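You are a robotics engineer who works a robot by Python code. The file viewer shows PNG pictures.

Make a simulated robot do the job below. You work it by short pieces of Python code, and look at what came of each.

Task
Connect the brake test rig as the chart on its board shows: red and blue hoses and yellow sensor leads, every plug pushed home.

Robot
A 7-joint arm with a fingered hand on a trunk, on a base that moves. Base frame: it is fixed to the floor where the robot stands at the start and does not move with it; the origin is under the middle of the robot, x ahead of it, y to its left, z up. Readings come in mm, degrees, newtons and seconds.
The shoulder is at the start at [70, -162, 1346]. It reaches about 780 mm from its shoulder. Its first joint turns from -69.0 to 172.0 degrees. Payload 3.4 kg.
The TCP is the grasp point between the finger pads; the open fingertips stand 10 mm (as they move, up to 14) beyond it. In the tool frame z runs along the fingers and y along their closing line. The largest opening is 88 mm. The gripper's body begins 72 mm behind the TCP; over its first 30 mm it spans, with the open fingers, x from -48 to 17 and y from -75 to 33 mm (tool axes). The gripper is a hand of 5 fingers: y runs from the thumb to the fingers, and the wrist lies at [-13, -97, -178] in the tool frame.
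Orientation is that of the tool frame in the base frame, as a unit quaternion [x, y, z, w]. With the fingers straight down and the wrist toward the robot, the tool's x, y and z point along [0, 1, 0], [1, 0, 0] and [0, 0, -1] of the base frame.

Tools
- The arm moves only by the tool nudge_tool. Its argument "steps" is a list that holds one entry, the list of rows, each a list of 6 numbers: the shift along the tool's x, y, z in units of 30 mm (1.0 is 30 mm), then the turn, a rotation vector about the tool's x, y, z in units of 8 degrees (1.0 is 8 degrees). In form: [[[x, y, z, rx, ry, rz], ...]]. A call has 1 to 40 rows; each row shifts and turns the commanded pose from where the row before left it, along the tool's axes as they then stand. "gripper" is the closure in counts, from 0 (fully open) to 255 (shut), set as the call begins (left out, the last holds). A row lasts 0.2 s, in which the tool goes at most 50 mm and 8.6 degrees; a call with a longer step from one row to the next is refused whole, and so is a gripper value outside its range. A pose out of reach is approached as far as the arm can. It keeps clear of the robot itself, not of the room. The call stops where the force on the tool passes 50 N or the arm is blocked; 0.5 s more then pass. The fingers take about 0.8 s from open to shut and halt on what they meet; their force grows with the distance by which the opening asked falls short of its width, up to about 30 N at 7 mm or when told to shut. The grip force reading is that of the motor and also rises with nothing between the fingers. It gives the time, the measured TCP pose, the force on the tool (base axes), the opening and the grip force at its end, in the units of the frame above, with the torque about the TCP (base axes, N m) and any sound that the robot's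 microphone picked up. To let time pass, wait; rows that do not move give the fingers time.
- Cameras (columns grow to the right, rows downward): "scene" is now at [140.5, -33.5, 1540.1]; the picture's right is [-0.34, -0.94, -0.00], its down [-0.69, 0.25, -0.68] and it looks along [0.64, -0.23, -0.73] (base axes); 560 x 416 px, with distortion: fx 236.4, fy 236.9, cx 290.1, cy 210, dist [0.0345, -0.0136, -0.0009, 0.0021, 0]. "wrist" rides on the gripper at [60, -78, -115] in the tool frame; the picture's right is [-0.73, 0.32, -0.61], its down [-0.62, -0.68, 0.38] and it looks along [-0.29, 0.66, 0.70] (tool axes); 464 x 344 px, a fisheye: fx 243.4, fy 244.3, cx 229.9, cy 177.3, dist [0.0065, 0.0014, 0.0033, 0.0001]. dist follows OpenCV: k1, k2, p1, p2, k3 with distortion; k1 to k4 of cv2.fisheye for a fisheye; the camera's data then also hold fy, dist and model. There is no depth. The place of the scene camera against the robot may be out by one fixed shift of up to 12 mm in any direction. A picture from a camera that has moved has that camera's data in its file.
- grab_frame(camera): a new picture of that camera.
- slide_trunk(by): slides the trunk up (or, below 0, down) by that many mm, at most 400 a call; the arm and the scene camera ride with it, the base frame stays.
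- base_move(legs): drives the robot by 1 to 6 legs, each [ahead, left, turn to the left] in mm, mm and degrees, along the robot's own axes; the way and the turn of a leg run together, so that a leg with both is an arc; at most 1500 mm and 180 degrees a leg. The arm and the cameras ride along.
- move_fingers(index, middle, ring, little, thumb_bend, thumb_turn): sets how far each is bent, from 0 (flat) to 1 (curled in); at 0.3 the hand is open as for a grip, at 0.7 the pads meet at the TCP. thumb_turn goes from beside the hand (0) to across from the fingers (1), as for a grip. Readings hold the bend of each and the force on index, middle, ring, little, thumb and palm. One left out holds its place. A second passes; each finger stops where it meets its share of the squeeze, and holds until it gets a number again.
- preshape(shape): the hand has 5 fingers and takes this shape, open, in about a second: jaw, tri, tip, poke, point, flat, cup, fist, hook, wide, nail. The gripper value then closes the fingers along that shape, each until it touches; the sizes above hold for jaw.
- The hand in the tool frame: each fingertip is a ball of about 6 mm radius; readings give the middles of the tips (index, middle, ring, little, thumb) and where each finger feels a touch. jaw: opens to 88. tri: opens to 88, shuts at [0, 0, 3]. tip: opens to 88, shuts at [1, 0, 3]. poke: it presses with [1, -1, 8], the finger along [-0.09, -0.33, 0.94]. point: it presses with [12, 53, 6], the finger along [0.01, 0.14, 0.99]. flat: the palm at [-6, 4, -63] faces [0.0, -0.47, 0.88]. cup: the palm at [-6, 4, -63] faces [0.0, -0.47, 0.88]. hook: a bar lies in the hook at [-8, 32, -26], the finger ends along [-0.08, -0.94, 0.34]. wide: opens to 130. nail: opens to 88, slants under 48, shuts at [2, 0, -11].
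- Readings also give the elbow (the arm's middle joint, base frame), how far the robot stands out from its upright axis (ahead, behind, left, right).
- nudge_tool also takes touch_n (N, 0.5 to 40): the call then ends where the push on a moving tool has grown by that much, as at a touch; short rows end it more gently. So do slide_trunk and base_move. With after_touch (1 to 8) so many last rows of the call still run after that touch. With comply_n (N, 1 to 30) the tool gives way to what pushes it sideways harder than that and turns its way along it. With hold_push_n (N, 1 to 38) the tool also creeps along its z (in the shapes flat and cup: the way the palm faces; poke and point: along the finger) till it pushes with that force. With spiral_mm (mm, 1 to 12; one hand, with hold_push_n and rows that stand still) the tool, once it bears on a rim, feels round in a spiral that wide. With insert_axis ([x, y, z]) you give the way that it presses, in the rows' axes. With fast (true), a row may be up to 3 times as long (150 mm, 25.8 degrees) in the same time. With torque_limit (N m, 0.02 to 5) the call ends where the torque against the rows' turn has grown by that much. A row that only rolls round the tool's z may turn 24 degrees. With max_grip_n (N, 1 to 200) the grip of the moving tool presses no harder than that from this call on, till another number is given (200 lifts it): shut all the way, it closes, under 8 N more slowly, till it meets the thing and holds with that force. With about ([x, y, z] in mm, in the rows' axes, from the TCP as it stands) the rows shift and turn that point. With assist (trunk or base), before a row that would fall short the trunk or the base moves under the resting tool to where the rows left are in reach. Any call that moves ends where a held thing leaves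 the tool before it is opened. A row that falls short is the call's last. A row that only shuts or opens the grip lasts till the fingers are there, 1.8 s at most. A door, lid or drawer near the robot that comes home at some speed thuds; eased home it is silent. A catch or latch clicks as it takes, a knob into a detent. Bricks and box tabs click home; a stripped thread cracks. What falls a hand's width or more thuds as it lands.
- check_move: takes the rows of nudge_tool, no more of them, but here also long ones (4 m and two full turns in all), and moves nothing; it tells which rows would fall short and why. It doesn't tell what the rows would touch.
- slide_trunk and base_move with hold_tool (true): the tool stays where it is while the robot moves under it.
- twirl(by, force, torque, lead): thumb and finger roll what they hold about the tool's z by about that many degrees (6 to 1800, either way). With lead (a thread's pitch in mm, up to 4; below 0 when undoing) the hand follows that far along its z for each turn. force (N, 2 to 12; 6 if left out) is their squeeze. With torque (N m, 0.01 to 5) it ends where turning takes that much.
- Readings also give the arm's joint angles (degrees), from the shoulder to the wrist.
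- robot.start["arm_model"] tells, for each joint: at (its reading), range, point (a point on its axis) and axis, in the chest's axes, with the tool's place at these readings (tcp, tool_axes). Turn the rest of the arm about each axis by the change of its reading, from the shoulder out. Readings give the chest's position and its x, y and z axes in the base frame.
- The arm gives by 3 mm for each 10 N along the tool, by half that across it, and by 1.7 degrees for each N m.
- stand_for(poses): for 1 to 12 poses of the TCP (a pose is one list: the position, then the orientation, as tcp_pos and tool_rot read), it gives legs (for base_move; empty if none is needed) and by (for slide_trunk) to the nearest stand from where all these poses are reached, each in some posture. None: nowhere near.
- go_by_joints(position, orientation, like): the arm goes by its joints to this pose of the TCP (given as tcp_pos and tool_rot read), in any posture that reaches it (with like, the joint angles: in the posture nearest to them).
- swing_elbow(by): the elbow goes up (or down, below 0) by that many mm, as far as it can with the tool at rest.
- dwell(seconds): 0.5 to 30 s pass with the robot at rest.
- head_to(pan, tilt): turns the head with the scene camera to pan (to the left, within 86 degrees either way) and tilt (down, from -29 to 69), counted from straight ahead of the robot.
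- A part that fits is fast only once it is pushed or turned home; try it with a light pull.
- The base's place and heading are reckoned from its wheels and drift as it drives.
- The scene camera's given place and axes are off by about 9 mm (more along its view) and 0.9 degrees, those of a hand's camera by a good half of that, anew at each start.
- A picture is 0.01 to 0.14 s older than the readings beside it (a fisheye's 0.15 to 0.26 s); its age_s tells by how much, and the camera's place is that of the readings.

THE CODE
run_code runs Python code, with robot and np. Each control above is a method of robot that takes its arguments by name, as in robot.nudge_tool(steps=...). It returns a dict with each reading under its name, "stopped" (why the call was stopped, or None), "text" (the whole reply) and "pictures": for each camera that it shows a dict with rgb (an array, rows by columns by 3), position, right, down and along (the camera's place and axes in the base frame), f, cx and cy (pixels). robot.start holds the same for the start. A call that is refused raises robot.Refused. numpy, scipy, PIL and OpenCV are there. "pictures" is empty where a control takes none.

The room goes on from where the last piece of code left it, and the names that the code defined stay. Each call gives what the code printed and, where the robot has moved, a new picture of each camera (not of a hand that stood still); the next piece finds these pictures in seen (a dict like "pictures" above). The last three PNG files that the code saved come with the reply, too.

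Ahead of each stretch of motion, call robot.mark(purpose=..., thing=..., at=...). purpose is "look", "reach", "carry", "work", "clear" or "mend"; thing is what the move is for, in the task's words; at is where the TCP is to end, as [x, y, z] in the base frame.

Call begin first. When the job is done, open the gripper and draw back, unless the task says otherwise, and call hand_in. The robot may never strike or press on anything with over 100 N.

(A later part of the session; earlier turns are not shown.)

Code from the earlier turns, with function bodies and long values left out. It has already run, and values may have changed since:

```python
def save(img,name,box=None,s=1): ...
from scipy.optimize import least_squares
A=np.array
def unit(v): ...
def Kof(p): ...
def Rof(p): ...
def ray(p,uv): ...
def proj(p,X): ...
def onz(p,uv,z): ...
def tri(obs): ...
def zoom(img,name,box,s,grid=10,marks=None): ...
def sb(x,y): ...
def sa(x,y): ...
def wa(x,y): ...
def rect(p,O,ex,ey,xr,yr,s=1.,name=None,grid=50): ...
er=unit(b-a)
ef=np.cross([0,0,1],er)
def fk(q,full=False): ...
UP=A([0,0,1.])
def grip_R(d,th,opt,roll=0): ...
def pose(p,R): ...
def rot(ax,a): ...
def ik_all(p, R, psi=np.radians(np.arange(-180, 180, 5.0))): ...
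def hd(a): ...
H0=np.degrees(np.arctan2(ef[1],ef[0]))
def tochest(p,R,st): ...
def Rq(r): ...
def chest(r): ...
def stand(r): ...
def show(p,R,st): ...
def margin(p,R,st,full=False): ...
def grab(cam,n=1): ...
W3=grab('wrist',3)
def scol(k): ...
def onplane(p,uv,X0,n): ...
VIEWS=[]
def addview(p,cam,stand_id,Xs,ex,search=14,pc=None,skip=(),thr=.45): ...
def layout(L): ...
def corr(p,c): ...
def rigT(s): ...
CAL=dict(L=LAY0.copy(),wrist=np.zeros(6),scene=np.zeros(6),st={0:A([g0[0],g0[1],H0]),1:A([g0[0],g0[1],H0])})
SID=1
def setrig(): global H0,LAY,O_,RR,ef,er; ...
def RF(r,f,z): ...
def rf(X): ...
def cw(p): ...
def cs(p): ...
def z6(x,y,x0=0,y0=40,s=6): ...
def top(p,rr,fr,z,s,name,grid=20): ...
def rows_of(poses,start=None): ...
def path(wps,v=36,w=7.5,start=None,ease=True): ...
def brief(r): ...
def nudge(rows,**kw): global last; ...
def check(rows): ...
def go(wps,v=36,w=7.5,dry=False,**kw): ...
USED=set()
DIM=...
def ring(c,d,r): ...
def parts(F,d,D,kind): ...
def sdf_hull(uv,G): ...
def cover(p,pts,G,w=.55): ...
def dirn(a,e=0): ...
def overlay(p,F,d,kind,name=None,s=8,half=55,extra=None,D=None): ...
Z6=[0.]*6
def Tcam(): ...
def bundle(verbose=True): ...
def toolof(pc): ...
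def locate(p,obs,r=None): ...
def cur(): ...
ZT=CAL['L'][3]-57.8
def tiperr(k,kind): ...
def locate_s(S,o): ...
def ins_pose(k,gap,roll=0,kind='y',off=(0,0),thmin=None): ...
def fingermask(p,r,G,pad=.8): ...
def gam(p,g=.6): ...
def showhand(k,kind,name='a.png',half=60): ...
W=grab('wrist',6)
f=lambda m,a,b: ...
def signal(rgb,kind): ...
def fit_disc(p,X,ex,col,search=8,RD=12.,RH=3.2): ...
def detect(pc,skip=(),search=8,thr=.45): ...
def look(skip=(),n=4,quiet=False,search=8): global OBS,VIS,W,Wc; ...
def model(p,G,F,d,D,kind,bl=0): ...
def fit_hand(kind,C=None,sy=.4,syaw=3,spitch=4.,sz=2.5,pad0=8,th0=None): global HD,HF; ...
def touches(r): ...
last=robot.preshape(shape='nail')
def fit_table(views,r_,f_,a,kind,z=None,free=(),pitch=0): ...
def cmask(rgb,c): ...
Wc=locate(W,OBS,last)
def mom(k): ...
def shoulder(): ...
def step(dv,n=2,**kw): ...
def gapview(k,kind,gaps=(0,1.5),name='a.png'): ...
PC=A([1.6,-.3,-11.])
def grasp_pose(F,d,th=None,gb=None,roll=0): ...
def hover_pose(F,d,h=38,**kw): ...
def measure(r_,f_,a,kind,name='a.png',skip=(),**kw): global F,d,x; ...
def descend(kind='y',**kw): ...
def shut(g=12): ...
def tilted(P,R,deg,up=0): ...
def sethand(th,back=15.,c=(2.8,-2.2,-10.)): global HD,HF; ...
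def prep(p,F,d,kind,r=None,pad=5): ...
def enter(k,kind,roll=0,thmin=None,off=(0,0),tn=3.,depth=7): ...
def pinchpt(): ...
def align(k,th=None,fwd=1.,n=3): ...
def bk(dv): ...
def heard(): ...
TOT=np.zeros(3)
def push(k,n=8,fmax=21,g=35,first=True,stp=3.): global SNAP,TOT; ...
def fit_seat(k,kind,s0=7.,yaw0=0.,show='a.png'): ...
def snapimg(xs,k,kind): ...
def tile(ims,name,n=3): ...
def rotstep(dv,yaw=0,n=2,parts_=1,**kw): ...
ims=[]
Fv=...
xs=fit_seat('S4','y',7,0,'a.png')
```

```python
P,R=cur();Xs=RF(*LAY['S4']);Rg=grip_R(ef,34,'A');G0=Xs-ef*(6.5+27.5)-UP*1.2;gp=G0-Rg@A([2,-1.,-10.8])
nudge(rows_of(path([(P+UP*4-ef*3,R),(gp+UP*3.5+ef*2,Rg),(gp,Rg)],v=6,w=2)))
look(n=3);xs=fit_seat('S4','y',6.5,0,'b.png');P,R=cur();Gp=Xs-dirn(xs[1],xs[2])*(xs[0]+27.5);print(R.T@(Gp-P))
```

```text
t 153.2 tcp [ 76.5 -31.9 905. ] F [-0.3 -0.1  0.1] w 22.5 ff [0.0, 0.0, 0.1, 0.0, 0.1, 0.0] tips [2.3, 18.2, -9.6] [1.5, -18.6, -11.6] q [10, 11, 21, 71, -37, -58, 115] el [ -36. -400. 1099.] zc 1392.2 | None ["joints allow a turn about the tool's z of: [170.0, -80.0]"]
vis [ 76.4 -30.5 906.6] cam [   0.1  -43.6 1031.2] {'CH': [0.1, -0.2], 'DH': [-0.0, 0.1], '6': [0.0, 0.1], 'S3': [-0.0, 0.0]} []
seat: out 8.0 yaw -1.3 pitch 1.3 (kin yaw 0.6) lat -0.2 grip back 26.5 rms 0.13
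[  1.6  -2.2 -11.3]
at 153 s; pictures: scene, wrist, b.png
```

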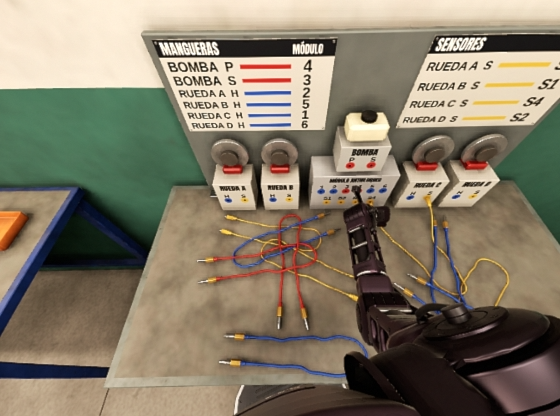

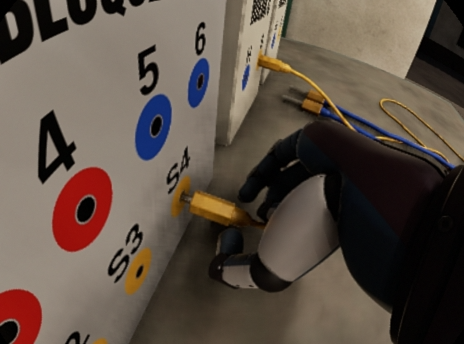

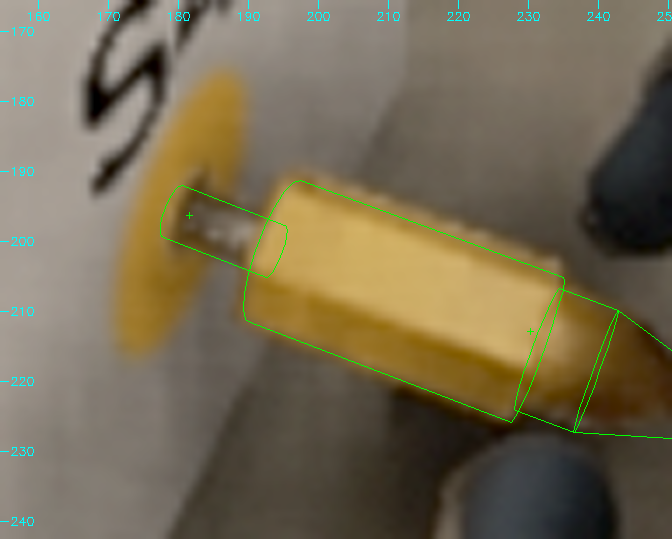

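```python
robot.mark(purpose='work',thing='yellow sensor lead plug into S4',at=(P+ef*9).tolist())
nudge([bk(-er*.8),Z6,Z6,Z6],gripper=255,max_grip_n=18)
def push(k,kind='y',n=8,fmax=21,g=None,first=True,stp=3.,ff=.3,pics=True,fhome=16.5):
    global TOT,SNAP,xs
    if first: TOT=np.zeros(3);SNAP=False
    Fv,M=mom(k);ims=[]
    for i in range(n):
        ym=-Rq(last)[:,1];dv=ef*stp+ym*ff*stp/3+er*np.clip(M[2]/110,-1.2,1.2)-UP*np.clip(M[0]/110,-1.,1.)
        kw=dict(gripper=255,max_grip_n=g) if(i==0 and g) else {}
        step(dv,n=2,**kw);TOT+=dv;Fv,M=mom(k);was=SNAP
        if pics: look(n=2,quiet=True);xs=fit_seat(k,kind,xs[0],0,None);ims.append(snapimg(xs,k,kind))
        if heard(): SNAP=True
        if last['stopped'] or -Fv[1]>fmax or (SNAP and -Fv[1]>fhome and was) or np.hypot(M[0],M[2])>300: break
    print('snap',SNAP,'commanded',TOT@RR)
    if pics: tile(ims[-6:],'a.png')
push('S4')
```

```text
t 155.2 tcp [ 76.3 -32.3 904. ] F [ 0.8 -1.1 -0.8] w 4.8 ff [14.7, 0.0, 0.0, 0.0, 14.9, 0.0] tips [2.9, 6.7, -11.2] [0.8, -11.2, -12.0] q [10, 11, 21, 70, -37, -58, 115] el [ -34. -398. 1099.] zc 1392.2 | None ['mean force: [-0.35, -0.28, 0.14]', 'touch: [[3.7, 2.3, -7.7], -, -, -, [4.3, -6.9, -8.8]]', "joints allow a turn about the tool's z of: [170.0, -80.0]"]
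F [ 0.6 -0.7 -0.3] M about hole [  3.6  14.9 -12.4]
t 156.4 tcp [ 75.3 -30.8 905.4] F [ 1.3 -4.9 -0.5] w 3.8 ff [17.1, 0.0, 0.0, 0.1, 16.2, 0.1] tips [3.5, 6.5, -10.2] [0.5, -10.4, -12.1] q [11, 12, 21, 70, -37, -58, 115] el [ -36. -397. 1101.] zc 1391.8 | None ['mean force: [-4.8, 0.83, 0.19]', 'touch: [[3.5, 4.1, -7.7], -, -, -, [3.0, -6.8, -9.3]]', "joints allow a turn about the tool's z of: [160.0, -80.0]"]
F [ 1.1 -4.8 -0.2] M about hole [ -9.8 -17.8  -6.4]
seat: out 8.3 yaw -3.7 pitch -0.9 (kin yaw 0.7) lat -0.1 grip back 25.6 rms 0.12
t 157.0 tcp [ 75.4 -30.3 905.1] F [ 0.6 -8.6  0.5] w 3.8 ff [17.7, 0.1, 0.0, 0.1, 16.6, 0.0] tips [3.5, 6.5, -10.2] [0.5, -10.4, -12.1] q [11, 12, 21, 69, -37, -58, 116] el [ -36. -396. 1103.] zc 1391.4 | None ['mean force: [-7.95, 1.85, 0.18]', 'touch: [[4.2, 4.0, -8.6], -, -, -, [2.6, -6.8, -9.5]]', "joints allow a turn about the tool's z of: [140.0, -80.0]"]
F [ 0.9 -8.3  0.3] M about hole [-12.6  29.   24. ]
seat: out 7.8 yaw -3.8 pitch -0.3 (kin yaw -0.4) lat -0.3 grip back 25.3 rms 0.12
t 157.7 tcp [ 75.8 -28.9 904.2] F [  0.7 -14.    0.2] w 3.9 ff [19.4, 0.0, 0.1, 0.0, 17.4, 0.0] tips [3.5, 6.5, -10.2] [0.2, -10.3, -12.3] q [12, 12, 21, 68, -38, -57, 116] el [ -40. -391. 1102.] zc 1391.0 | None ['mean force: [-12.5, 3.73, -0.18]', 'touch: [[3.5, 3.6, -8.5], -, -, -, [2.8, -7.2, -9.4]]', "joints allow a turn about the tool's z of: [130.0, -80.0]"]
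F [  0.9 -13.5   0. ] M about hole [-39.   33.5  15.4]
seat: out 7.4 yaw -2.7 pitch 1.7 (kin yaw 0.7) lat -0.0 grip back 24.8 rms 0.12
t 158.4 tcp [ 77.6 -27.7 904.6] F [  2.  -17.3   0.4] w 4.3 ff [21.5, 0.1, 0.0, 0.0, 19.2, 0.0] tips [3.5, 6.5, -10.2] [0.2, -10.3, -12.3] q [12, 12, 21, 68, -38, -57, 116] el [ -36. -393. 1105.] zc 1390.8 | None ['mean force: [-15.97, 4.17, 0.1]', 'touch: [[4.6, 3.7, -9.2], -, -, -, [3.3, -7.0, -9.1]]', "joints allow a turn about the tool's z of: [130.0, -80.0]"]
F [  2.  -16.8   0.2] M about hole [-89.3   6.2   1.5]
seat: out 6.8 yaw -2.2 pitch 1.2 (kin yaw 1.4) lat 0.1 grip back 24.3 rms 0.12
t 159.1 tcp [ 76.6 -26.5 905.3] F [  2.2 -21.2   0.3] w 4.3 ff [23.4, 0.0, 0.1, 0.0, 20.5, 0.0] tips [3.5, 6.5, -10.2] [-1.0, -10.7, -13.6] q [13, 12, 21, 67, -38, -57, 116] el [ -36. -386. 1106.] zc 1392.5 | None ['mean force: [-19.52, 5.58, -0.55]', 'touch: [[4.6, 5.0, -9.1], -, -, -, [1.3, -7.3, -9.7]]', "joints allow a turn about the tool's z of: [120.0, -80.0]"]
F [  2.1 -20.7  -0.1] M about hole [-57.1  51.3 -37.2]
seat: out 5.8 yaw -0.9 pitch 1.1 (kin yaw 1.6) lat 0.0 grip back 23.9 rms 0.11
t 159.8 tcp [ 75.9 -21.9 906.6] F [  1.1 -14.6  -1.2] w 5.2 ff [19.7, 0.0, 0.1, 0.0, 22.6, 0.1] tips [3.5, 6.5, -10.2] [-2.7, -11.1, -13.3] q [14, 12, 20, 66, -38, -57, 116] el [ -37. -381. 1110.] zc 1392.5 | None ['mean force: [-15.47, 3.94, -0.37]', 'touch: [[2.2, 4.4, -10.2], -, -, -, [-0.4, -7.1, -12.5]]', "joints allow a turn about the tool's z of: [120.0, -80.0]", 'heard: snap']
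F [  1.6 -15.2  -0.8] M about hole [-17.3  25.3 -18.2]
seat: out 1.0 yaw -1.5 pitch 1.2 (kin yaw -0.2) lat -0.2 grip back 22.6 rms 0.11
t 160.6 tcp [ 75.7 -21.5 907. ] F [  1.3 -19.3  -1.1] w 5.1 ff [19.5, 0.0, 0.0, 0.1, 23.3, 0.1] tips [3.5, 6.5, -10.2] [-2.0, -9.7, -13.8] q [14, 12, 20, 65, -38, -57, 116] el [ -41. -382. 1109.] zc 1392.0 | None ['mean force: [-17.64, 5.9, -2.19]', 'touch: [[3.1, 3.9, -10.4], -, -, -, [0.2, -7.1, -11.9]]', "joints allow a turn about the tool's z of: [120.0, -80.0]"]
F [  1.1 -18.9  -1.6] M about hole [ -4.7  42.2 -38.8]
seat: out 1.5 yaw -2.9 pitch -0.8 (kin yaw -0.8) lat -0.0 grip back 21.8 rms 0.12
snap True commanded [-2.4 21.   2. ]
at 161 s; pictures: scene, wrist, a.png
```

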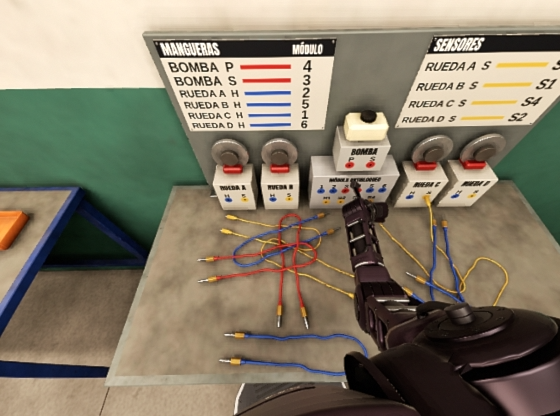

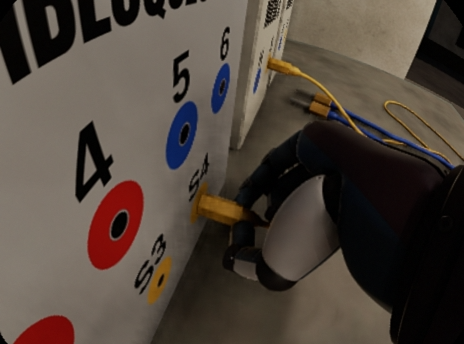

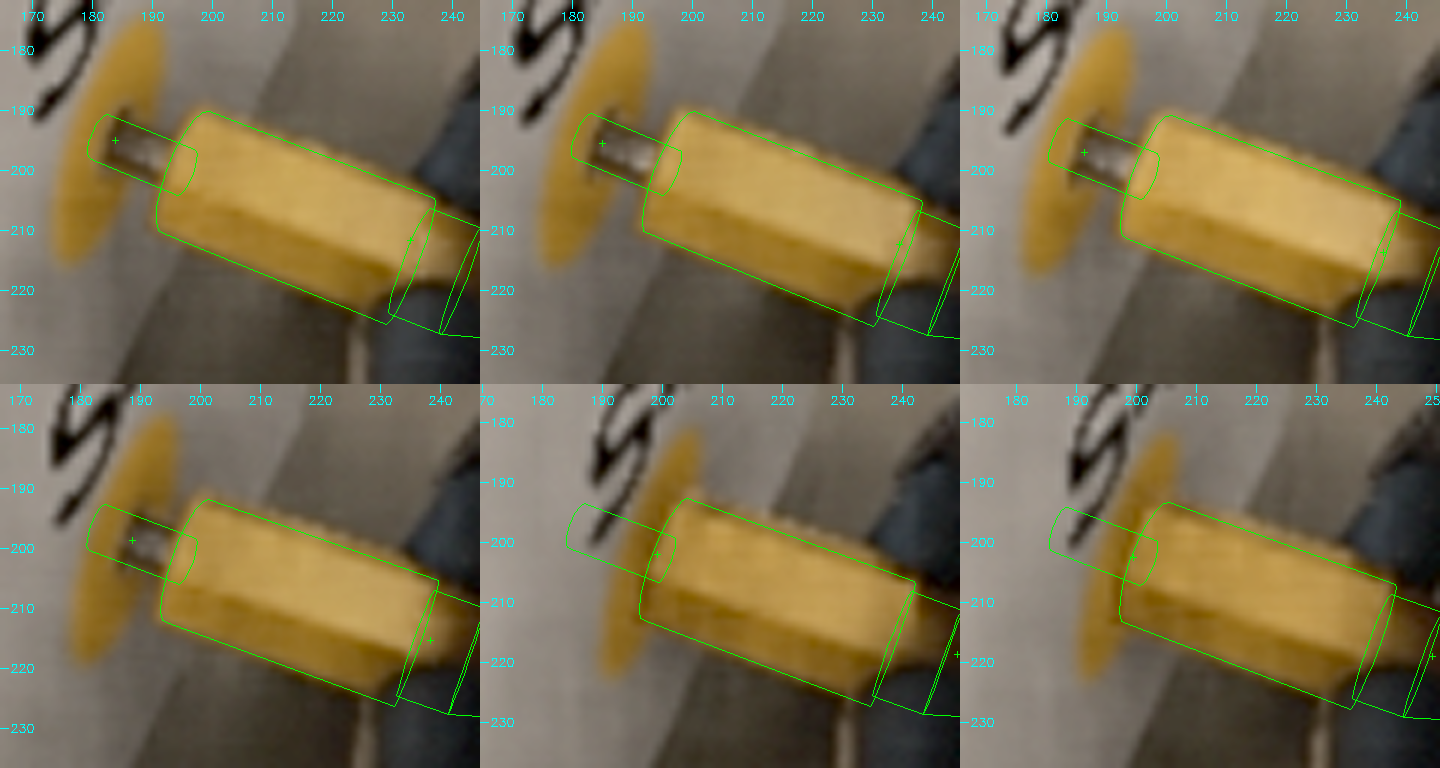

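```python
def pulltest(k,want=4.5,kf=.62):
    Fv,M=mom(k);back=(-Fv[1]+want)*kf;lat=-(TOT-ef*(TOT@ef))*.7
    robot.mark(purpose='work',thing='light pull on the plug in '+k,at=cur()[0].tolist())
    nudge([bk((-ef*back+lat)*w) for w in(.35,.35,.2,.1)]+[Z6]*2);return mom(k)[0]
def release(k,Fv,g=188):
    robot.mark(purpose='clear',thing='plug in '+k,at=(cur()[0]+UP*30-ef*20).tolist())
    nudge([bk(ef*max(Fv[1],0)*.45),Z6],gripper=g);USED.add(k)
Fv=pulltest('S4');look(n=2,quiet=True);xs=fit_seat('S4','y',1,0,'b.png')
release('S4',Fv)
P,R=cur();go([(P+UP*22-ef*6,R),(P+UP*75-ef*70+er*30,grip_R(hd(20),28,'A'))],v=22)
S=grab('scene',3)
def topview(name='a.png',z=None):
    global S
    S=grab('scene',3);top(gam(cs(S),.85),(-620,560),(-520,20),z or ZT+5,1.25,name,50)
topview()
```

```text
F [  1.1 -18.9  -1.6] M about hole [  2.   42.8 -40.6]
t 162.0 tcp [ 76.1 -25.7 906.2] F [ 0.9 -0.1  0.8] w 3.2 ff [8.1, 0.0, 0.1, 0.0, 8.6, 0.0] tips [2.3, 6.3, -9.8] [1.1, -11.1, -11.7] q [12, 12, 21, 68, -38, -57, 115] el [ -37. -391. 1102.] zc 1391.3 | None ['mean force: [-1.26, -0.52, -0.17]', 'touch: [[4.5, 3.3, -10.4], -, -, -, [1.7, -6.9, -11.6]]', "joints allow a turn about the tool's z of: [140.0, -80.0]"]
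F [ 0.9 -0.5  0.3] M about hole [-34.5  13.4   3.1]
seat: out 2.0 yaw -0.7 pitch 1.8 (kin yaw -0.1) lat -0.1 grip back 25.2 rms 0.12
t 164.3 tcp [ 76.4 -25.5 907. ] F [ 0.1  1.2 -0.2] w 22.9 ff [0.1, 0.1, 0.1, 0.0, 0.1, 0.1] tips [0.8, 17.8, -10.4] [1.4, -18.7, -11.1] q [12, 12, 21, 68, -37, -57, 115] el [ -37. -391. 1102.] zc 1391.3 | None ['mean force: [0.01, 0.54, 0.59]', "joints allow a turn about the tool's z of: [140.0, -80.0]"]
t 166.1 tcp [107.9 -96.8 979.3] F [-0.3 -1.2  0.3] w 22.8 ff [0.0, 0.0, 0.0, 0.0, 0.0, 0.0] tips [0.8, 17.8, -10.4] [1.4, -18.7, -11.1] q [-10, 21, 25, 103, -7, -67, 86] el [  49. -481. 1106.] zc 1391.6 | None ["joints allow a turn about the tool's z of: [20.0, -350.0]"]
at 166 s; pictures: scene, wrist, b.png, a.png
```

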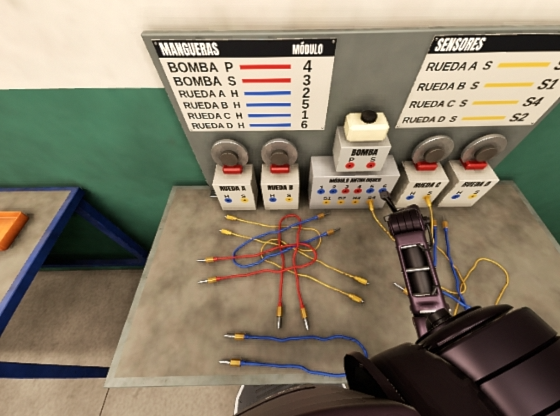

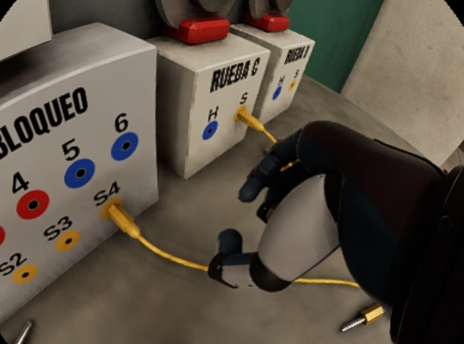

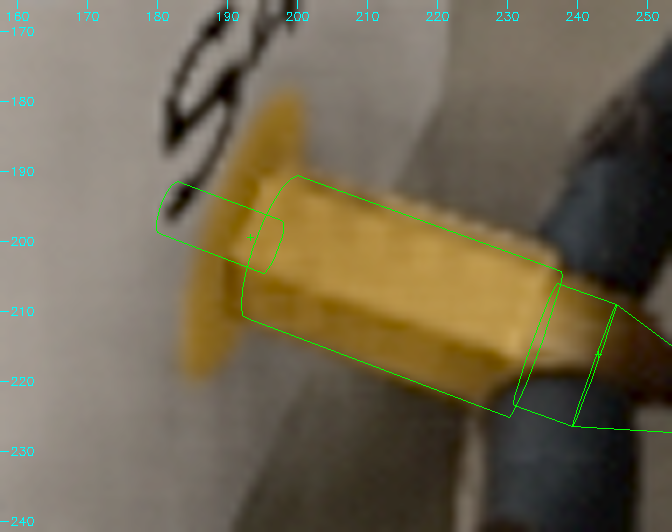

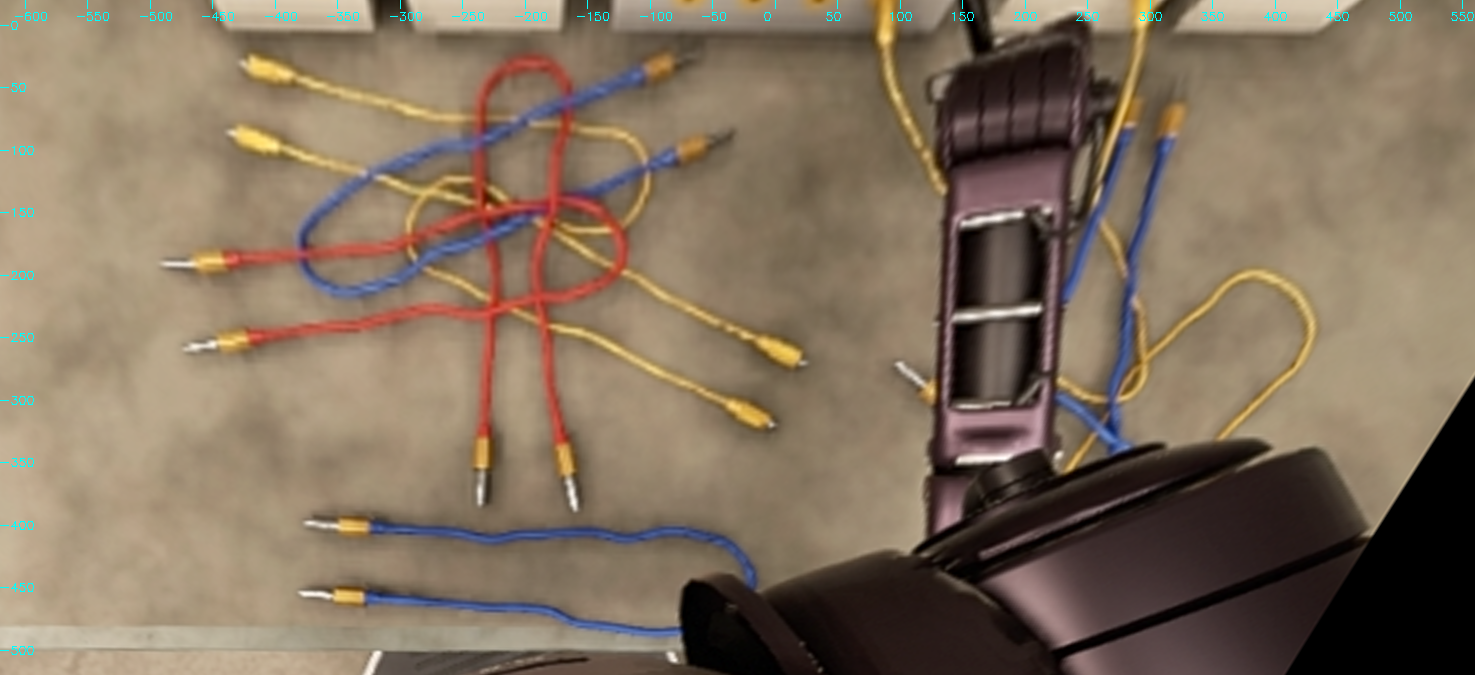

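```python
bundle();setrig();ZT=CAL['L'][3]-57.8
def tochest(p,R,st):
    rb,fb,h,zc=st;Rb=rot(UP,np.radians(H0+h))[0];return Rb.T@(p-RF(rb,fb,zc)),Rb.T@R
st=stand(last);print(np.round(st))
PL={'Y1a':(-420,-32,72),'Y1b':(-432,-87,72),'Y2a':(17,-266,-115),'Y2b':(-8,-316,-115),'Y4a':(165,-420,132),'Y4b':(208,-455,132),'B1a':(-349,-400,87),'B1b':(-353,-456,87),'R1a':(-463,-189,90),'R1b':(-444,-254,97),
'R2a':(-234,-353,180),'R2b':(-166,-358,-172),'B2a':(-81,-31,-70),'B2b':(-56,-96,-70),'B3a':(268,-58,-6),'B3b':(319,-63,-6),'B4a':(116,-285,50),'B4b':(175,-268,65)}
def mg(k,s_,th=26,dy=0):
    r_,f_,a=PL[k];return int(margin(*grasp_pose(RF(r_,f_,ZT+6),hd(a+dy),th,27),s_))
def ms(k,s_,roll=0,th=26):
    R=grip_R(ef,th,'A',roll);return int(margin(RF(*LAY[k])-ef*24-R@PC,R,s_))
for k in('Y2a','Y2b','Y4a','Y4b','B2b'):
  for h in(20,45,0):
    print(k,h,[[mg(k,(rb,-607,h,zc)) for rb in(-310,-194,-80,40,160)] for zc in(1330,1392,1450)],'dy',[mg(k,(rb,-607,h,1430),dy=-25 if k[1]=='2' and k[0]=='Y' else 25) for rb in(-310,-194,-80,40,160)])
for k in('AH','AS','BH','BS','S1','S2','S3','1','2','5','6','P','S','CH','DH','DS'):
    print(k,[[ms(k,(rb,-607,20,1392),ro) for ro in(0,20,40)] for rb in(-310,-194,-80,40)])
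```

```text
chi 0.75 L [380.32, 230.29, 27.62, 938.6, 39.59, 978.0, 49.98, 918.25, 29.39, 1093.04, -0.69]
wrist [-0.89, 1.8, 4.3, 0.07, -0.02, 0.05] [0.7, 0.87, 0.86, 0.06, 0.08, 0.09]
scene [10.06, -5.35, 1.2, -0.46, -0.09, 0.11] [1.03, 1.77, 1.22, 0.11, 0.08, 0.1]
st [888.08, -284.47, -21.54] [0.84, 0.96, 0.11]
[-197. -622.   21. 1392.]
Y2a 20 [[-1, -1, -1, -1, -1], [1, 3, 0, -1, -1], [3, 5, 1, -1, -1]] dy [-1, 1, 6, 6, -1]
Y2a 45 [[12, 14, 16, 8, 2], [13, 19, 16, 11, 3], [9, 14, 14, 9, -1]] dy [-1, 6, 16, 19, 15]
Y2a 0 [[-1, -1, -1, -1, -1], [-1, -1, -1, -1, -1], [-1, -1, -1, -1, -1]] dy [-1, -1, -1, -1, -1]
Y2b 20 [[1, 4, 2, 2, -1], [11, 9, 5, 3, -1], [14, 12, 8, -1, -1]] dy [5, 15, 20, 17, -1]
Y2b 45 [[9, 30, 27, 23, 10], [28, 30, 31, 20, 11], [23, 28, 28, 21, -1]] dy [7, 18, 27, 30, 25]
Y2b 0 [[-1, -1, -1, -1, -1], [-1, -1, -1, -1, -1], [-1, -1, -1, -1, -1]] dy [-1, 3, 7, -1, -1]
Y4a 20 [[-1, 3, 12, 17, 17], [-1, 5, 17, 21, 32], [-1, 1, 26, 27, 48]] dy [-1, 1, 25, 39, 46]
Y4a 45 [[-1, -1, 4, 3, 18], [-1, -1, 10, 11, 30], [-1, -1, 15, 21, 19]] dy [-1, -1, 14, 17, 29]
Y4a 0 [[-1, 11, 26, 25, 20], [-1, 12, 36, 39, 35], [-1, 11, 42, 55, 51]] dy [-1, 3, 31, 55, 52]
Y4b 20 [[-1, -1, 7, 11, 17], [-1, -1, 14, 16, 32], [-1, -1, 19, 24, 38]] dy [-1, -1, 19, 26, 44]
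Y4b 45 [[-1, -1, 2, 1, 21], [-1, -1, 6, 8, 20], [-1, -1, 4, 17, 13]] dy [-1, -1, 4, 14, 19]
Y4b 0 [[-1, 3, 19, 26, 18], [-1, 4, 29, 41, 33], [-1, -1, 29, 44, 49]] dy [-1, -1, 24, 55, 48]
B2b 20 [[-1, -1, -1, -1, -1], [-1, -1, -1, -1, -1], [-1, -1, -1, -1, -1]] dy [17, -1, -1, -1, -1]
B2b 45 [[-1, -1, -1, -1, -1], [6, -1, -1, -1, -1], [-1, -1, -1, -1, -1]] dy [25, 19, 4, -1, -1]
B2b 0 [[-1, -1, -1, -1, -1], [-1, -1, -1, -1, -1], [-1, -1, -1, -1, -1]] dy [-1, -1, -1, -1, -1]
AH [[-1, 0, 10], [-1, -1, -1], [-1, -1, -1], [-1, -1, -1]]
AS [[-1, -1, 11], [-1, -1, 11], [-1, -1, -1], [-1, -1, -1]]
BH [[-1, 2, 16], [-1, -1, 10], [-1, -1, 3], [-1, -1, -1]]
BS [[1, 7, 20], [-1, -1, 12], [-1, -1, 11], [-1, -1, -1]]
S1 [[29, 27, 38], [9, 12, 25], [-1, 3, 16], [-1, -1, 16]]
S2 [[35, 32, 46], [17, 19, 30], [0, 6, 19], [-1, 3, 14]]
S3 [[41, 40, 39], [28, 25, 36], [6, 12, 23], [-1, 2, 16]]
1 [[14, 11, 28], [-1, 0, 14], [-1, -1, 5], [-1, -1, 4]]
2 [[22, 16, 34], [-1, 3, 18], [-1, -1, 7], [-1, -1, 3]]
5 [[37, 35, 47], [22, 16, 34], [-1, 3, 19], [-1, -1, 7]]
6 [[44, 42, 36], [28, 26, 39], [6, 7, 24], [-1, -1, 10]]
P [[6, 14, 30], [-1, 0, 13], [-1, -1, -1], [-1, -1, 1]]
S [[24, 24, 42], [-1, 6, 21], [-1, -1, 5], [-1, -1, -1]]
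CH [[13, -1, -1], [47, 44, 28], [31, 28, 43], [13, 12, 26]]
DH [[-1, -1, -1], [-1, -1, -1], [41, 35, 6], [35, 33, 49]]
DS [[-1, -1, -1], [-1, -1, -1], [25, 8, -1], [43, 38, 37]]
at 166 s; pictures: none, as the robot has not moved
```

```python
def newstand(rb,fb,h=None,**kw):
    global last,SID
    c,Rc=chest(last);st=stand(last);dv=RF(rb,fb,0)-c*[1,1,0];turn=0 if h is None else h-st[2]
    last=robot.base_move(legs=[[float(dv@Rc[:,0]),float(dv@Rc[:,1]),float(turn)]],**kw);brief(last)
    SID+=1;CAL['st'][SID]=CAL['st'][SID-1].copy();setrig()
def register(use_wrist=True):
    global S
    S=grab('scene',3);Xs={k:RF(*v) for k,v in LAY.items()}
    for it in range(2):
        o=detect(cs(S),search=6 if it==0 else 2,thr=.5)
        X=A([LAY[k] for k in o]);U=A(list(o.values()));s0=CAL['st'][SID].copy()
        def res(s): O,R=rigT(s);return np.r_[(proj(cs(S),O+X@R.T)-U).ravel()/.15,(s-s0)/[10,10,1]]
        CAL['st'][SID]=least_squares(res,s0,loss='soft_l1').x;setrig()
    o={k:v for k,v in o.items() if np.linalg.norm(v-proj(cs(S),RF(*LAY[k])))<.9}
    VIEWS.append(dict(p={k:v for k,v in S.items() if k!='rgb'},cam='scene',st=SID,obs=o));print('scene',list(o),CAL['st'][SID].round(2).tolist())
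    if use_wrist: look(search=12)
    bundle();setrig()
    if use_wrist: look()
    print('stand',np.round(stand(last),1))
robot.mark(purpose='reach',thing='blue hose (D H - 6)',at=(cur()[0]+er*117).tolist())
newstand(-80,-612);register()
zoom(gam(W,.8)['rgb'],'a.png',(0,0,464,344),3,20);
```

```text
t 168.1 tcp [226.5 -86.2 979.4] F [-0.8 -0.4  1.1] w 22.8 ff [0.1, 0.1, 0.0, 0.0, 0.0, 0.0] tips [0.8, 17.8, -10.4] [1.4, -18.7, -11.1] q [-10, 21, 25, 103, -7, -67, 86] el [ 164. -472. 1108.] zc 1392.0 | None []
scene ['AH', 'BH', 'CH', 'DH', 'DS', '1', '2', '3', '4', '5', '6', 'P', 'S'] [886.24, -285.53, -21.66]
vis [225.1 -85.2 980. ] cam [ 153.  -112.5 1105.1] {'CH': [-0.0, 0.0], 'DH': [0.0, -0.1], 'DS': [0.0, 0.0]} []
chi 0.75 L [380.36, 230.31, 27.62, 938.6, 39.59, 978.0, 49.99, 918.24, 29.38, 1093.08, -0.73]
wrist [-0.99, 1.78, 4.33, 0.07, -0.02, 0.05] [0.69, 0.86, 0.85, 0.06, 0.08, 0.09]
scene [9.96, -6.04, 0.94, -0.51, -0.09, 0.11] [1.0, 1.72, 1.2, 0.11, 0.08, 0.1]
st [886.14, -285.04, -21.68] [1.1, 1.18, 0.14]
vis [225.3 -85.2 980. ] cam [ 153.1 -112.3 1105.1] {'CH': [0.0, -0.0], 'DH': [-0.0, -0.0], 'DS': [-0.0, 0.1]} []
stand [ -78.8 -610.5   21.1 1392. ]
at 168 s; pictures: scene, wrist, a.png
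```

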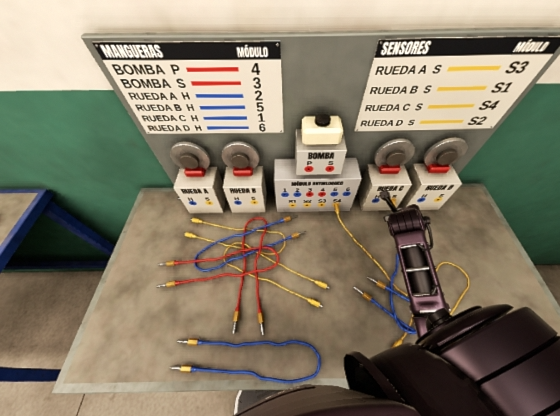

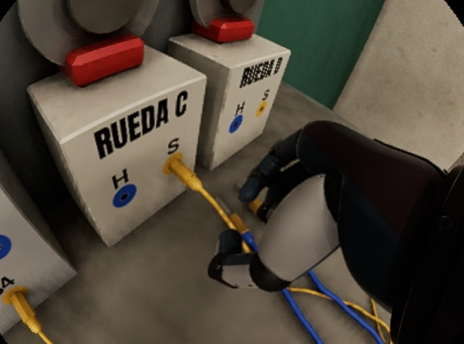

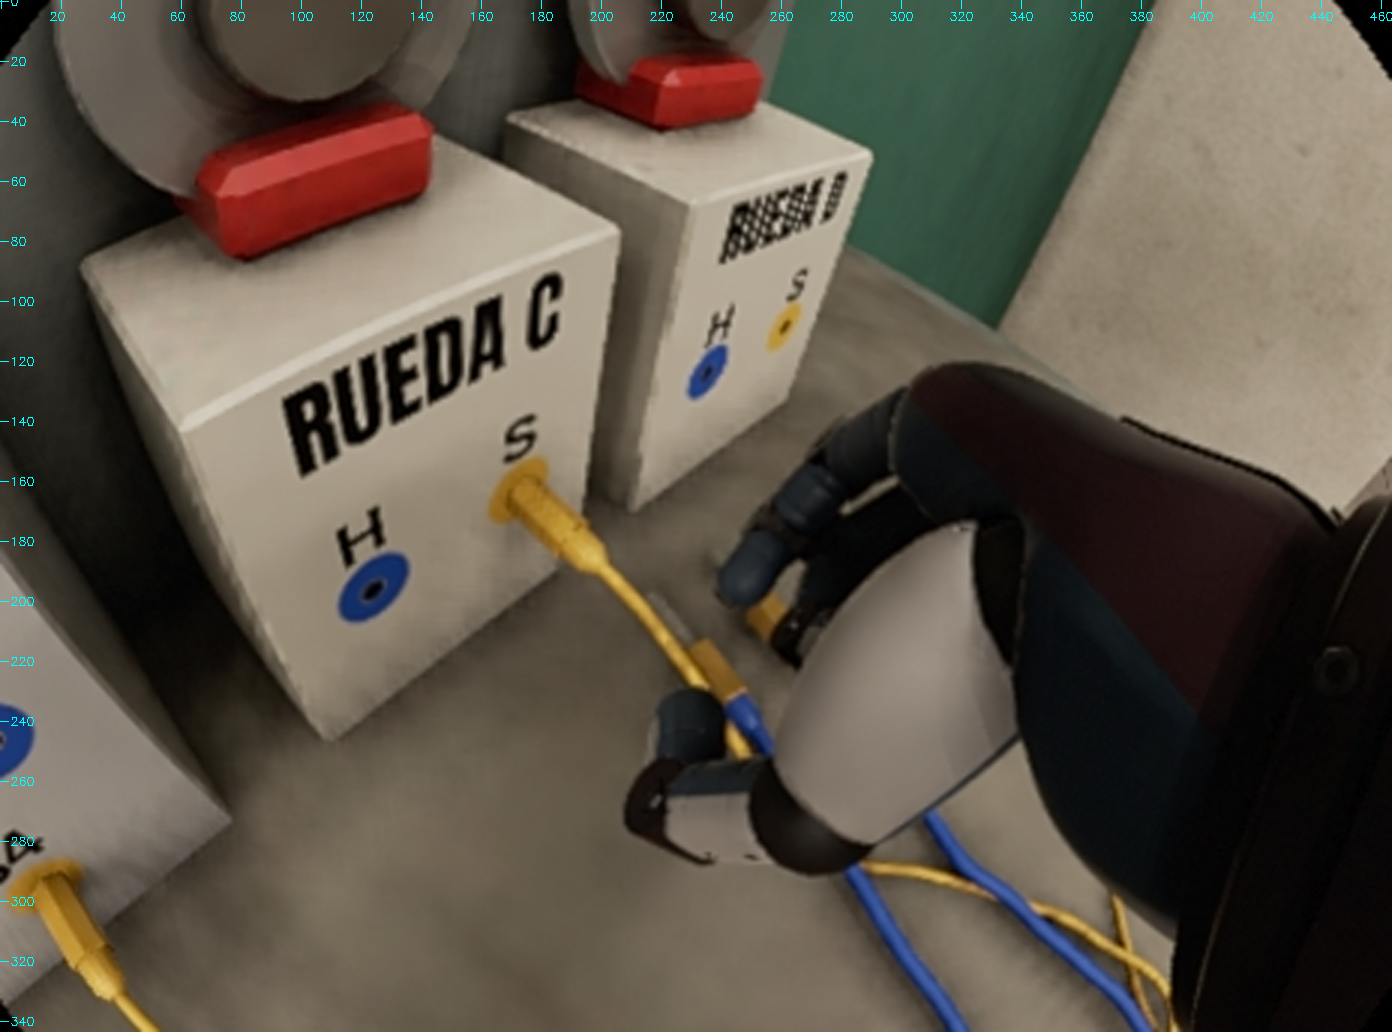

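```python
TH=26;GB=27.
def hover_pose(F,d,h=38,**kw):
    gp,Rg=grasp_pose(F,d,**kw);return gp+UP*h-d*8-Rg[:,1]*9,Rg
F,d=RF(319,-63,ZT+7.5),hd(-6);hp,Rg=hover_pose(F,d)
robot.mark(purpose='reach',thing='blue hose (D H - 6)',at=grasp_pose(F,d)[0].tolist())
go([(RF(285,-92,960),grip_R(hd(5),27,'A')),(hp,Rg)],v=26,gripper=182)
measure(319,-63,-6,'h',free=('rb','Lb'))
zoom(gam(W,.7)['rgb'],'b.png',(150,170,280,270),10,10);
```

```text
t 169.8 tcp [307.6 -93.8 916.6] F [ 0.1  0.5 -0.7] w 24.9 ff [0.0, 0.0, 0.0, 0.1, 0.0, 0.0] tips [0.8, 17.8, -10.4] [2.2, -19.3, -11.1] q [0, 18, 31, 80, -23, -65, 103] el [ 140. -427. 1104.] zc 1391.2 | None ["joints allow a turn about the tool's z of: [150.0, -360.0]"]
vis [304.7 -93.  915.7] cam [ 229.3  -81.6 1041.3] {'DH': [0.1, -0.1], 'DS': [-0.0, 0.1]} []
plug [317.27, -66.85, -14.36, 888.1, -0.0, 0.4, 7.63, 23.08] rms 0.104
grip point in tool [-11.6   6.   25. ] [88.8 14.9 43.4]
at 170 s; pictures: scene, wrist, a.png, b.png
```

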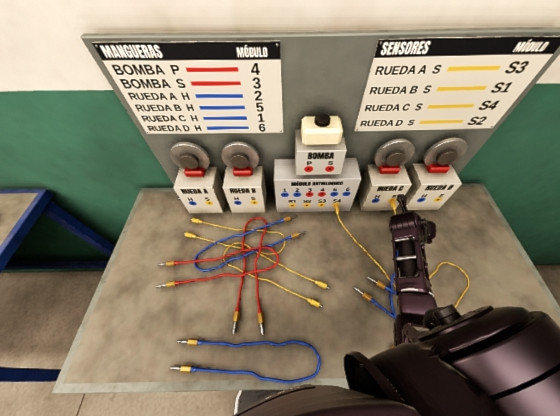

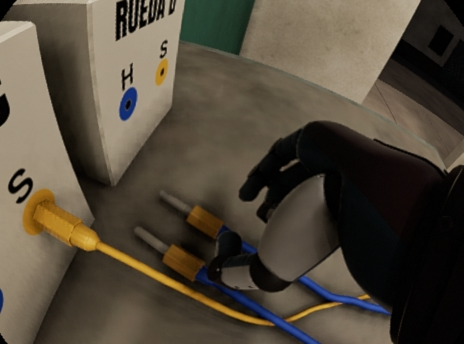

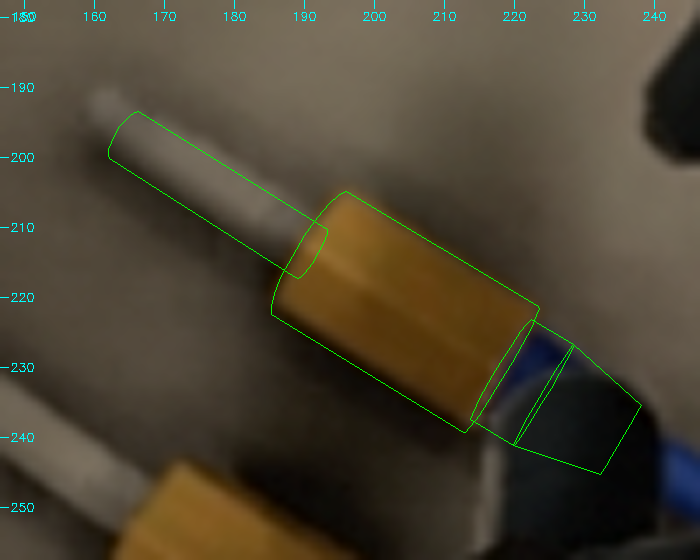

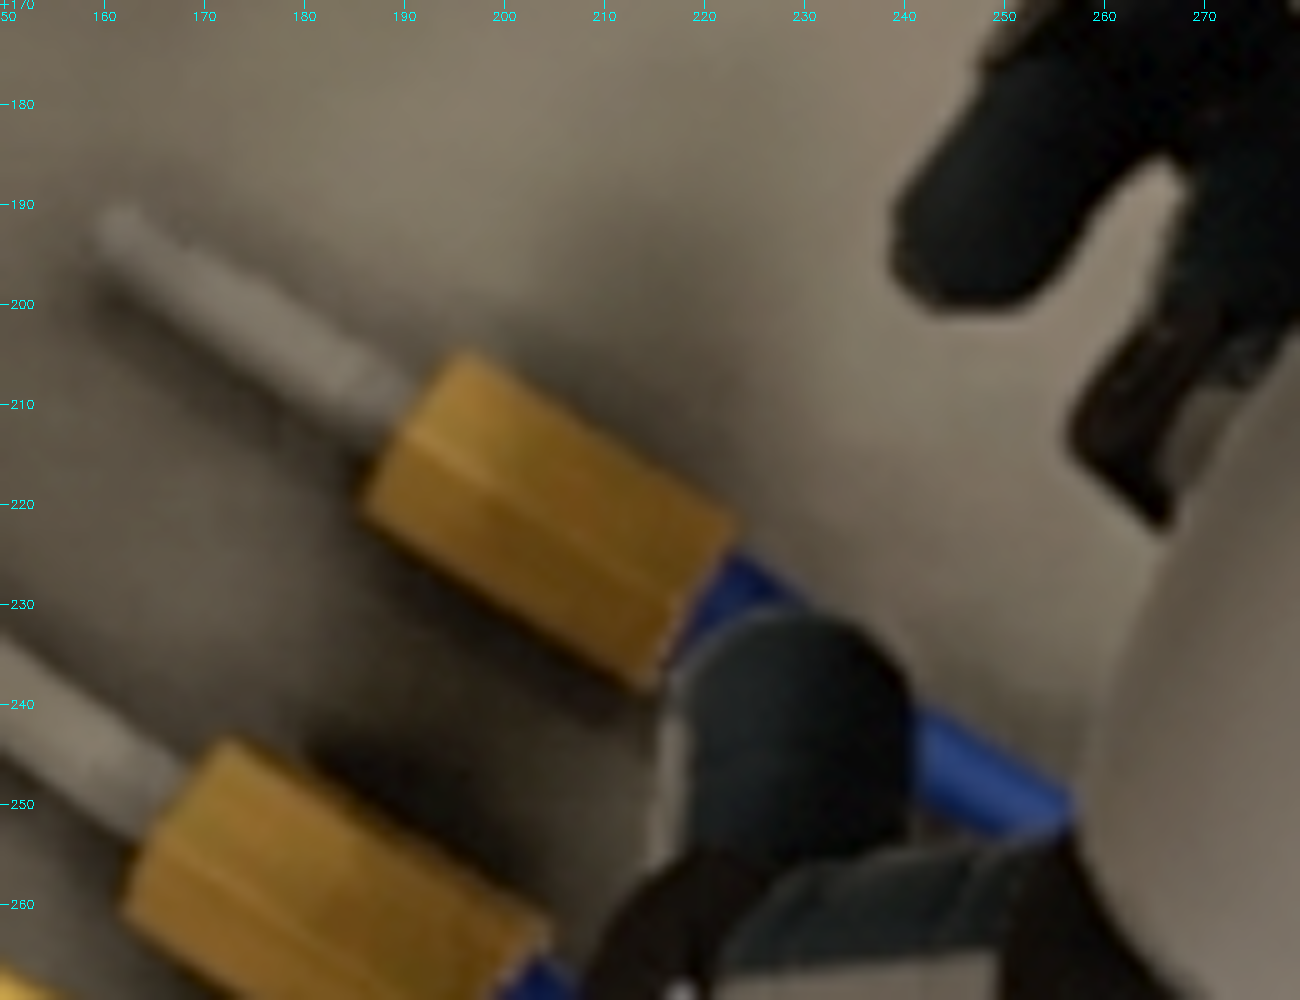

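```python
def remap(pc,sid):
    O,R=rigT(CAL['st'][sid]);M=RR@R.T;q=dict(pc);q['position']=O_+M@(pc['position']-O)
    for k in('right','down','along'): q[k]=M@pc[k]
    return q
V3=[v for v in VIEWS if v['cam']=='wrist' and v['st']==1][1];sid0=SID;SID=1;setrig();W3c=locate(W3,V3['obs']);SID=sid0;setrig();W3c=remap(W3c,1)
F,d,x=fit_table([(Wc,last),(W3c,None)],317.3,-66.8,-12,'h',free=('rb','Lb','z','pitch'))
X,e=tri([(Wc,(160.3,191.3)),(W3c,z6(1023,605))]);print(rf(X),e,np.linalg.norm(X-F),unit(X-F)@RR)
DIM['h'].update(rb=7.4,Lb=23.,Lp=27.,rp=3.2,r2=5.8)
overlay(gam(Wc,.8),F,d,'h','a.png');overlay(gam(W3c,.8),F,d,'h','b.png',half=35,s=12);
```

```text
plug [320.49, -66.35, -14.28, 882.62, -0.12, 0.4, 7.86, 23.85] rms 0.127
[326.5 -38.1 885.4] [1.571777715161531, 1.5717777151614294] 29.046007995514987 [0.2 1.  0.1]
at 170 s; pictures: a.png, b.png
```

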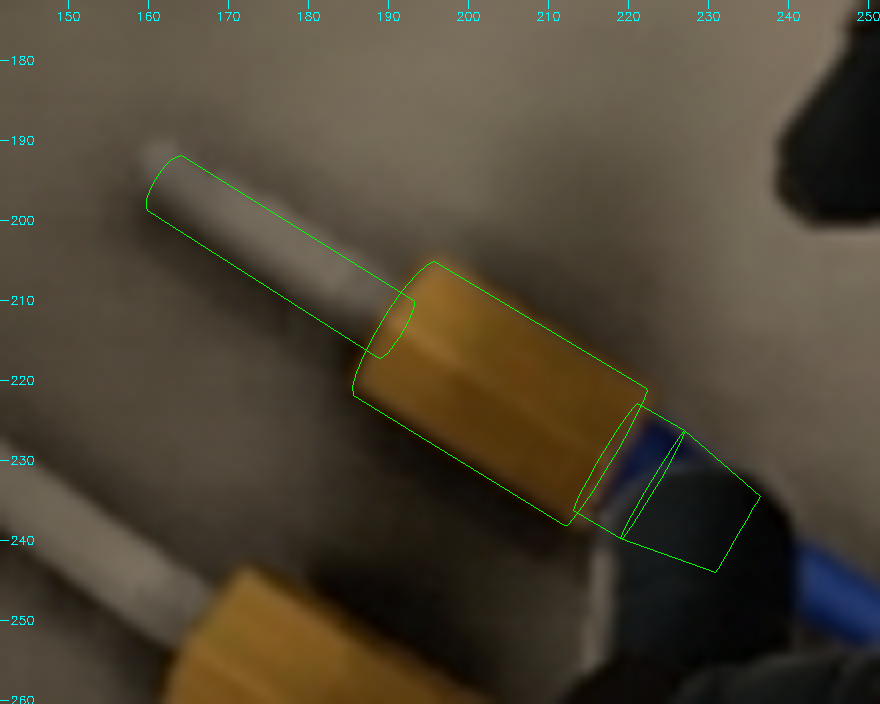

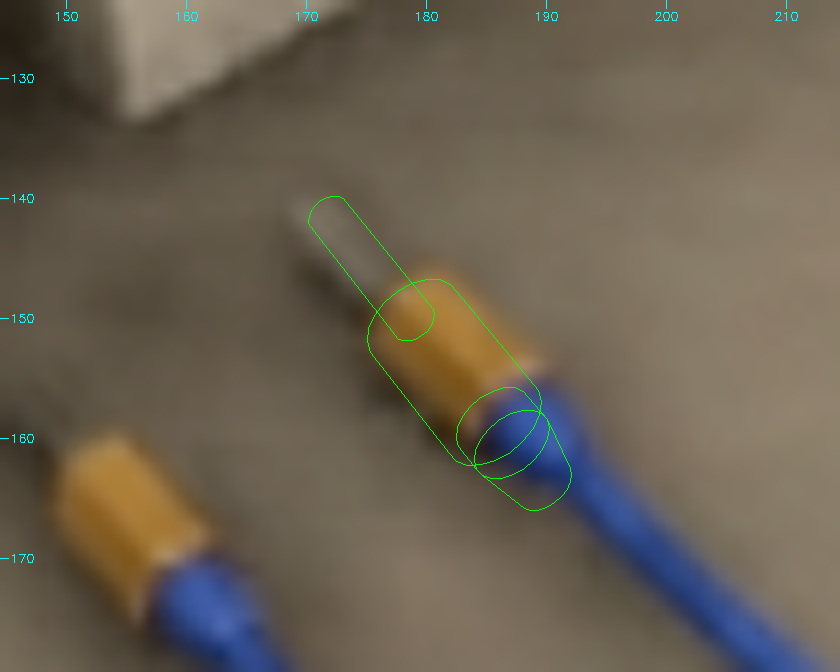

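```python
F,d,x=fit_table([(Wc,last)],317.3,-66.8,-14,'h');tp=onz(Wc,(160.3,191.3),F[2]);d=unit(tp-(F-d*12));print(np.degrees(np.arctan2(-(d@er),d@ef)),np.linalg.norm(tp-F))
GB=28.
descend('h');look(quiet=True);overlay(gam(Wc,.7),F,d,'h','b.png',half=60,s=6)
shut(16);look(quiet=True);overlay(gam(Wc,.7),F,d,'h','a.png',half=60,s=8)
```

```text
plug [317.28, -66.9, -14.23, 888.0, 0.0, 0.67] rms 0.104
-17.242599917806047 29.661773532607818
t 171.9 tcp [312.7 -90.  886.7] F [-0.5 -0.1  0.5] w 25.0 ff [0.0, 0.0, 0.1, 0.0, 0.3, 0.1] tips [0.8, 17.8, -10.4] [1.6, -19.0, -11.5] q [7, 17, 32, 66, -33, -65, 115] el [ 120. -395. 1105.] zc 1391.2 | stopped in row 8: the force on the tool changed by as much as was asked; the commanded pose now lies on the row's line, as far along as the tool got ['touch: [-, -, -, -, [0.3, -31.8, -7.9]]', "joints allow a turn about the tool's z of: [90.0, -190.0]", "stopped in row 8: the force on the tool changed by as much as was asked; the commanded pose now lies on the row's line, as far along as the tool got"]
t 175.1 tcp [312.5 -90.5 886.2] F [-0.3  0.2  3.4] w 0.0 ff [0.1, 0.0, 0.0, 0.0, 0.0, 0.0] tips [4.2, 2.6, -11.0] [1.5, -6.0, -12.0] q [8, 17, 32, 66, -33, -65, 115] el [ 120. -395. 1105.] zc 1392.4 | None ['mean force: [-0.15, 0.87, 3.55]', "joints allow a turn about the tool's z of: [90.0, -190.0]"]
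at 175 s; pictures: scene, wrist, b.png, a.png
```

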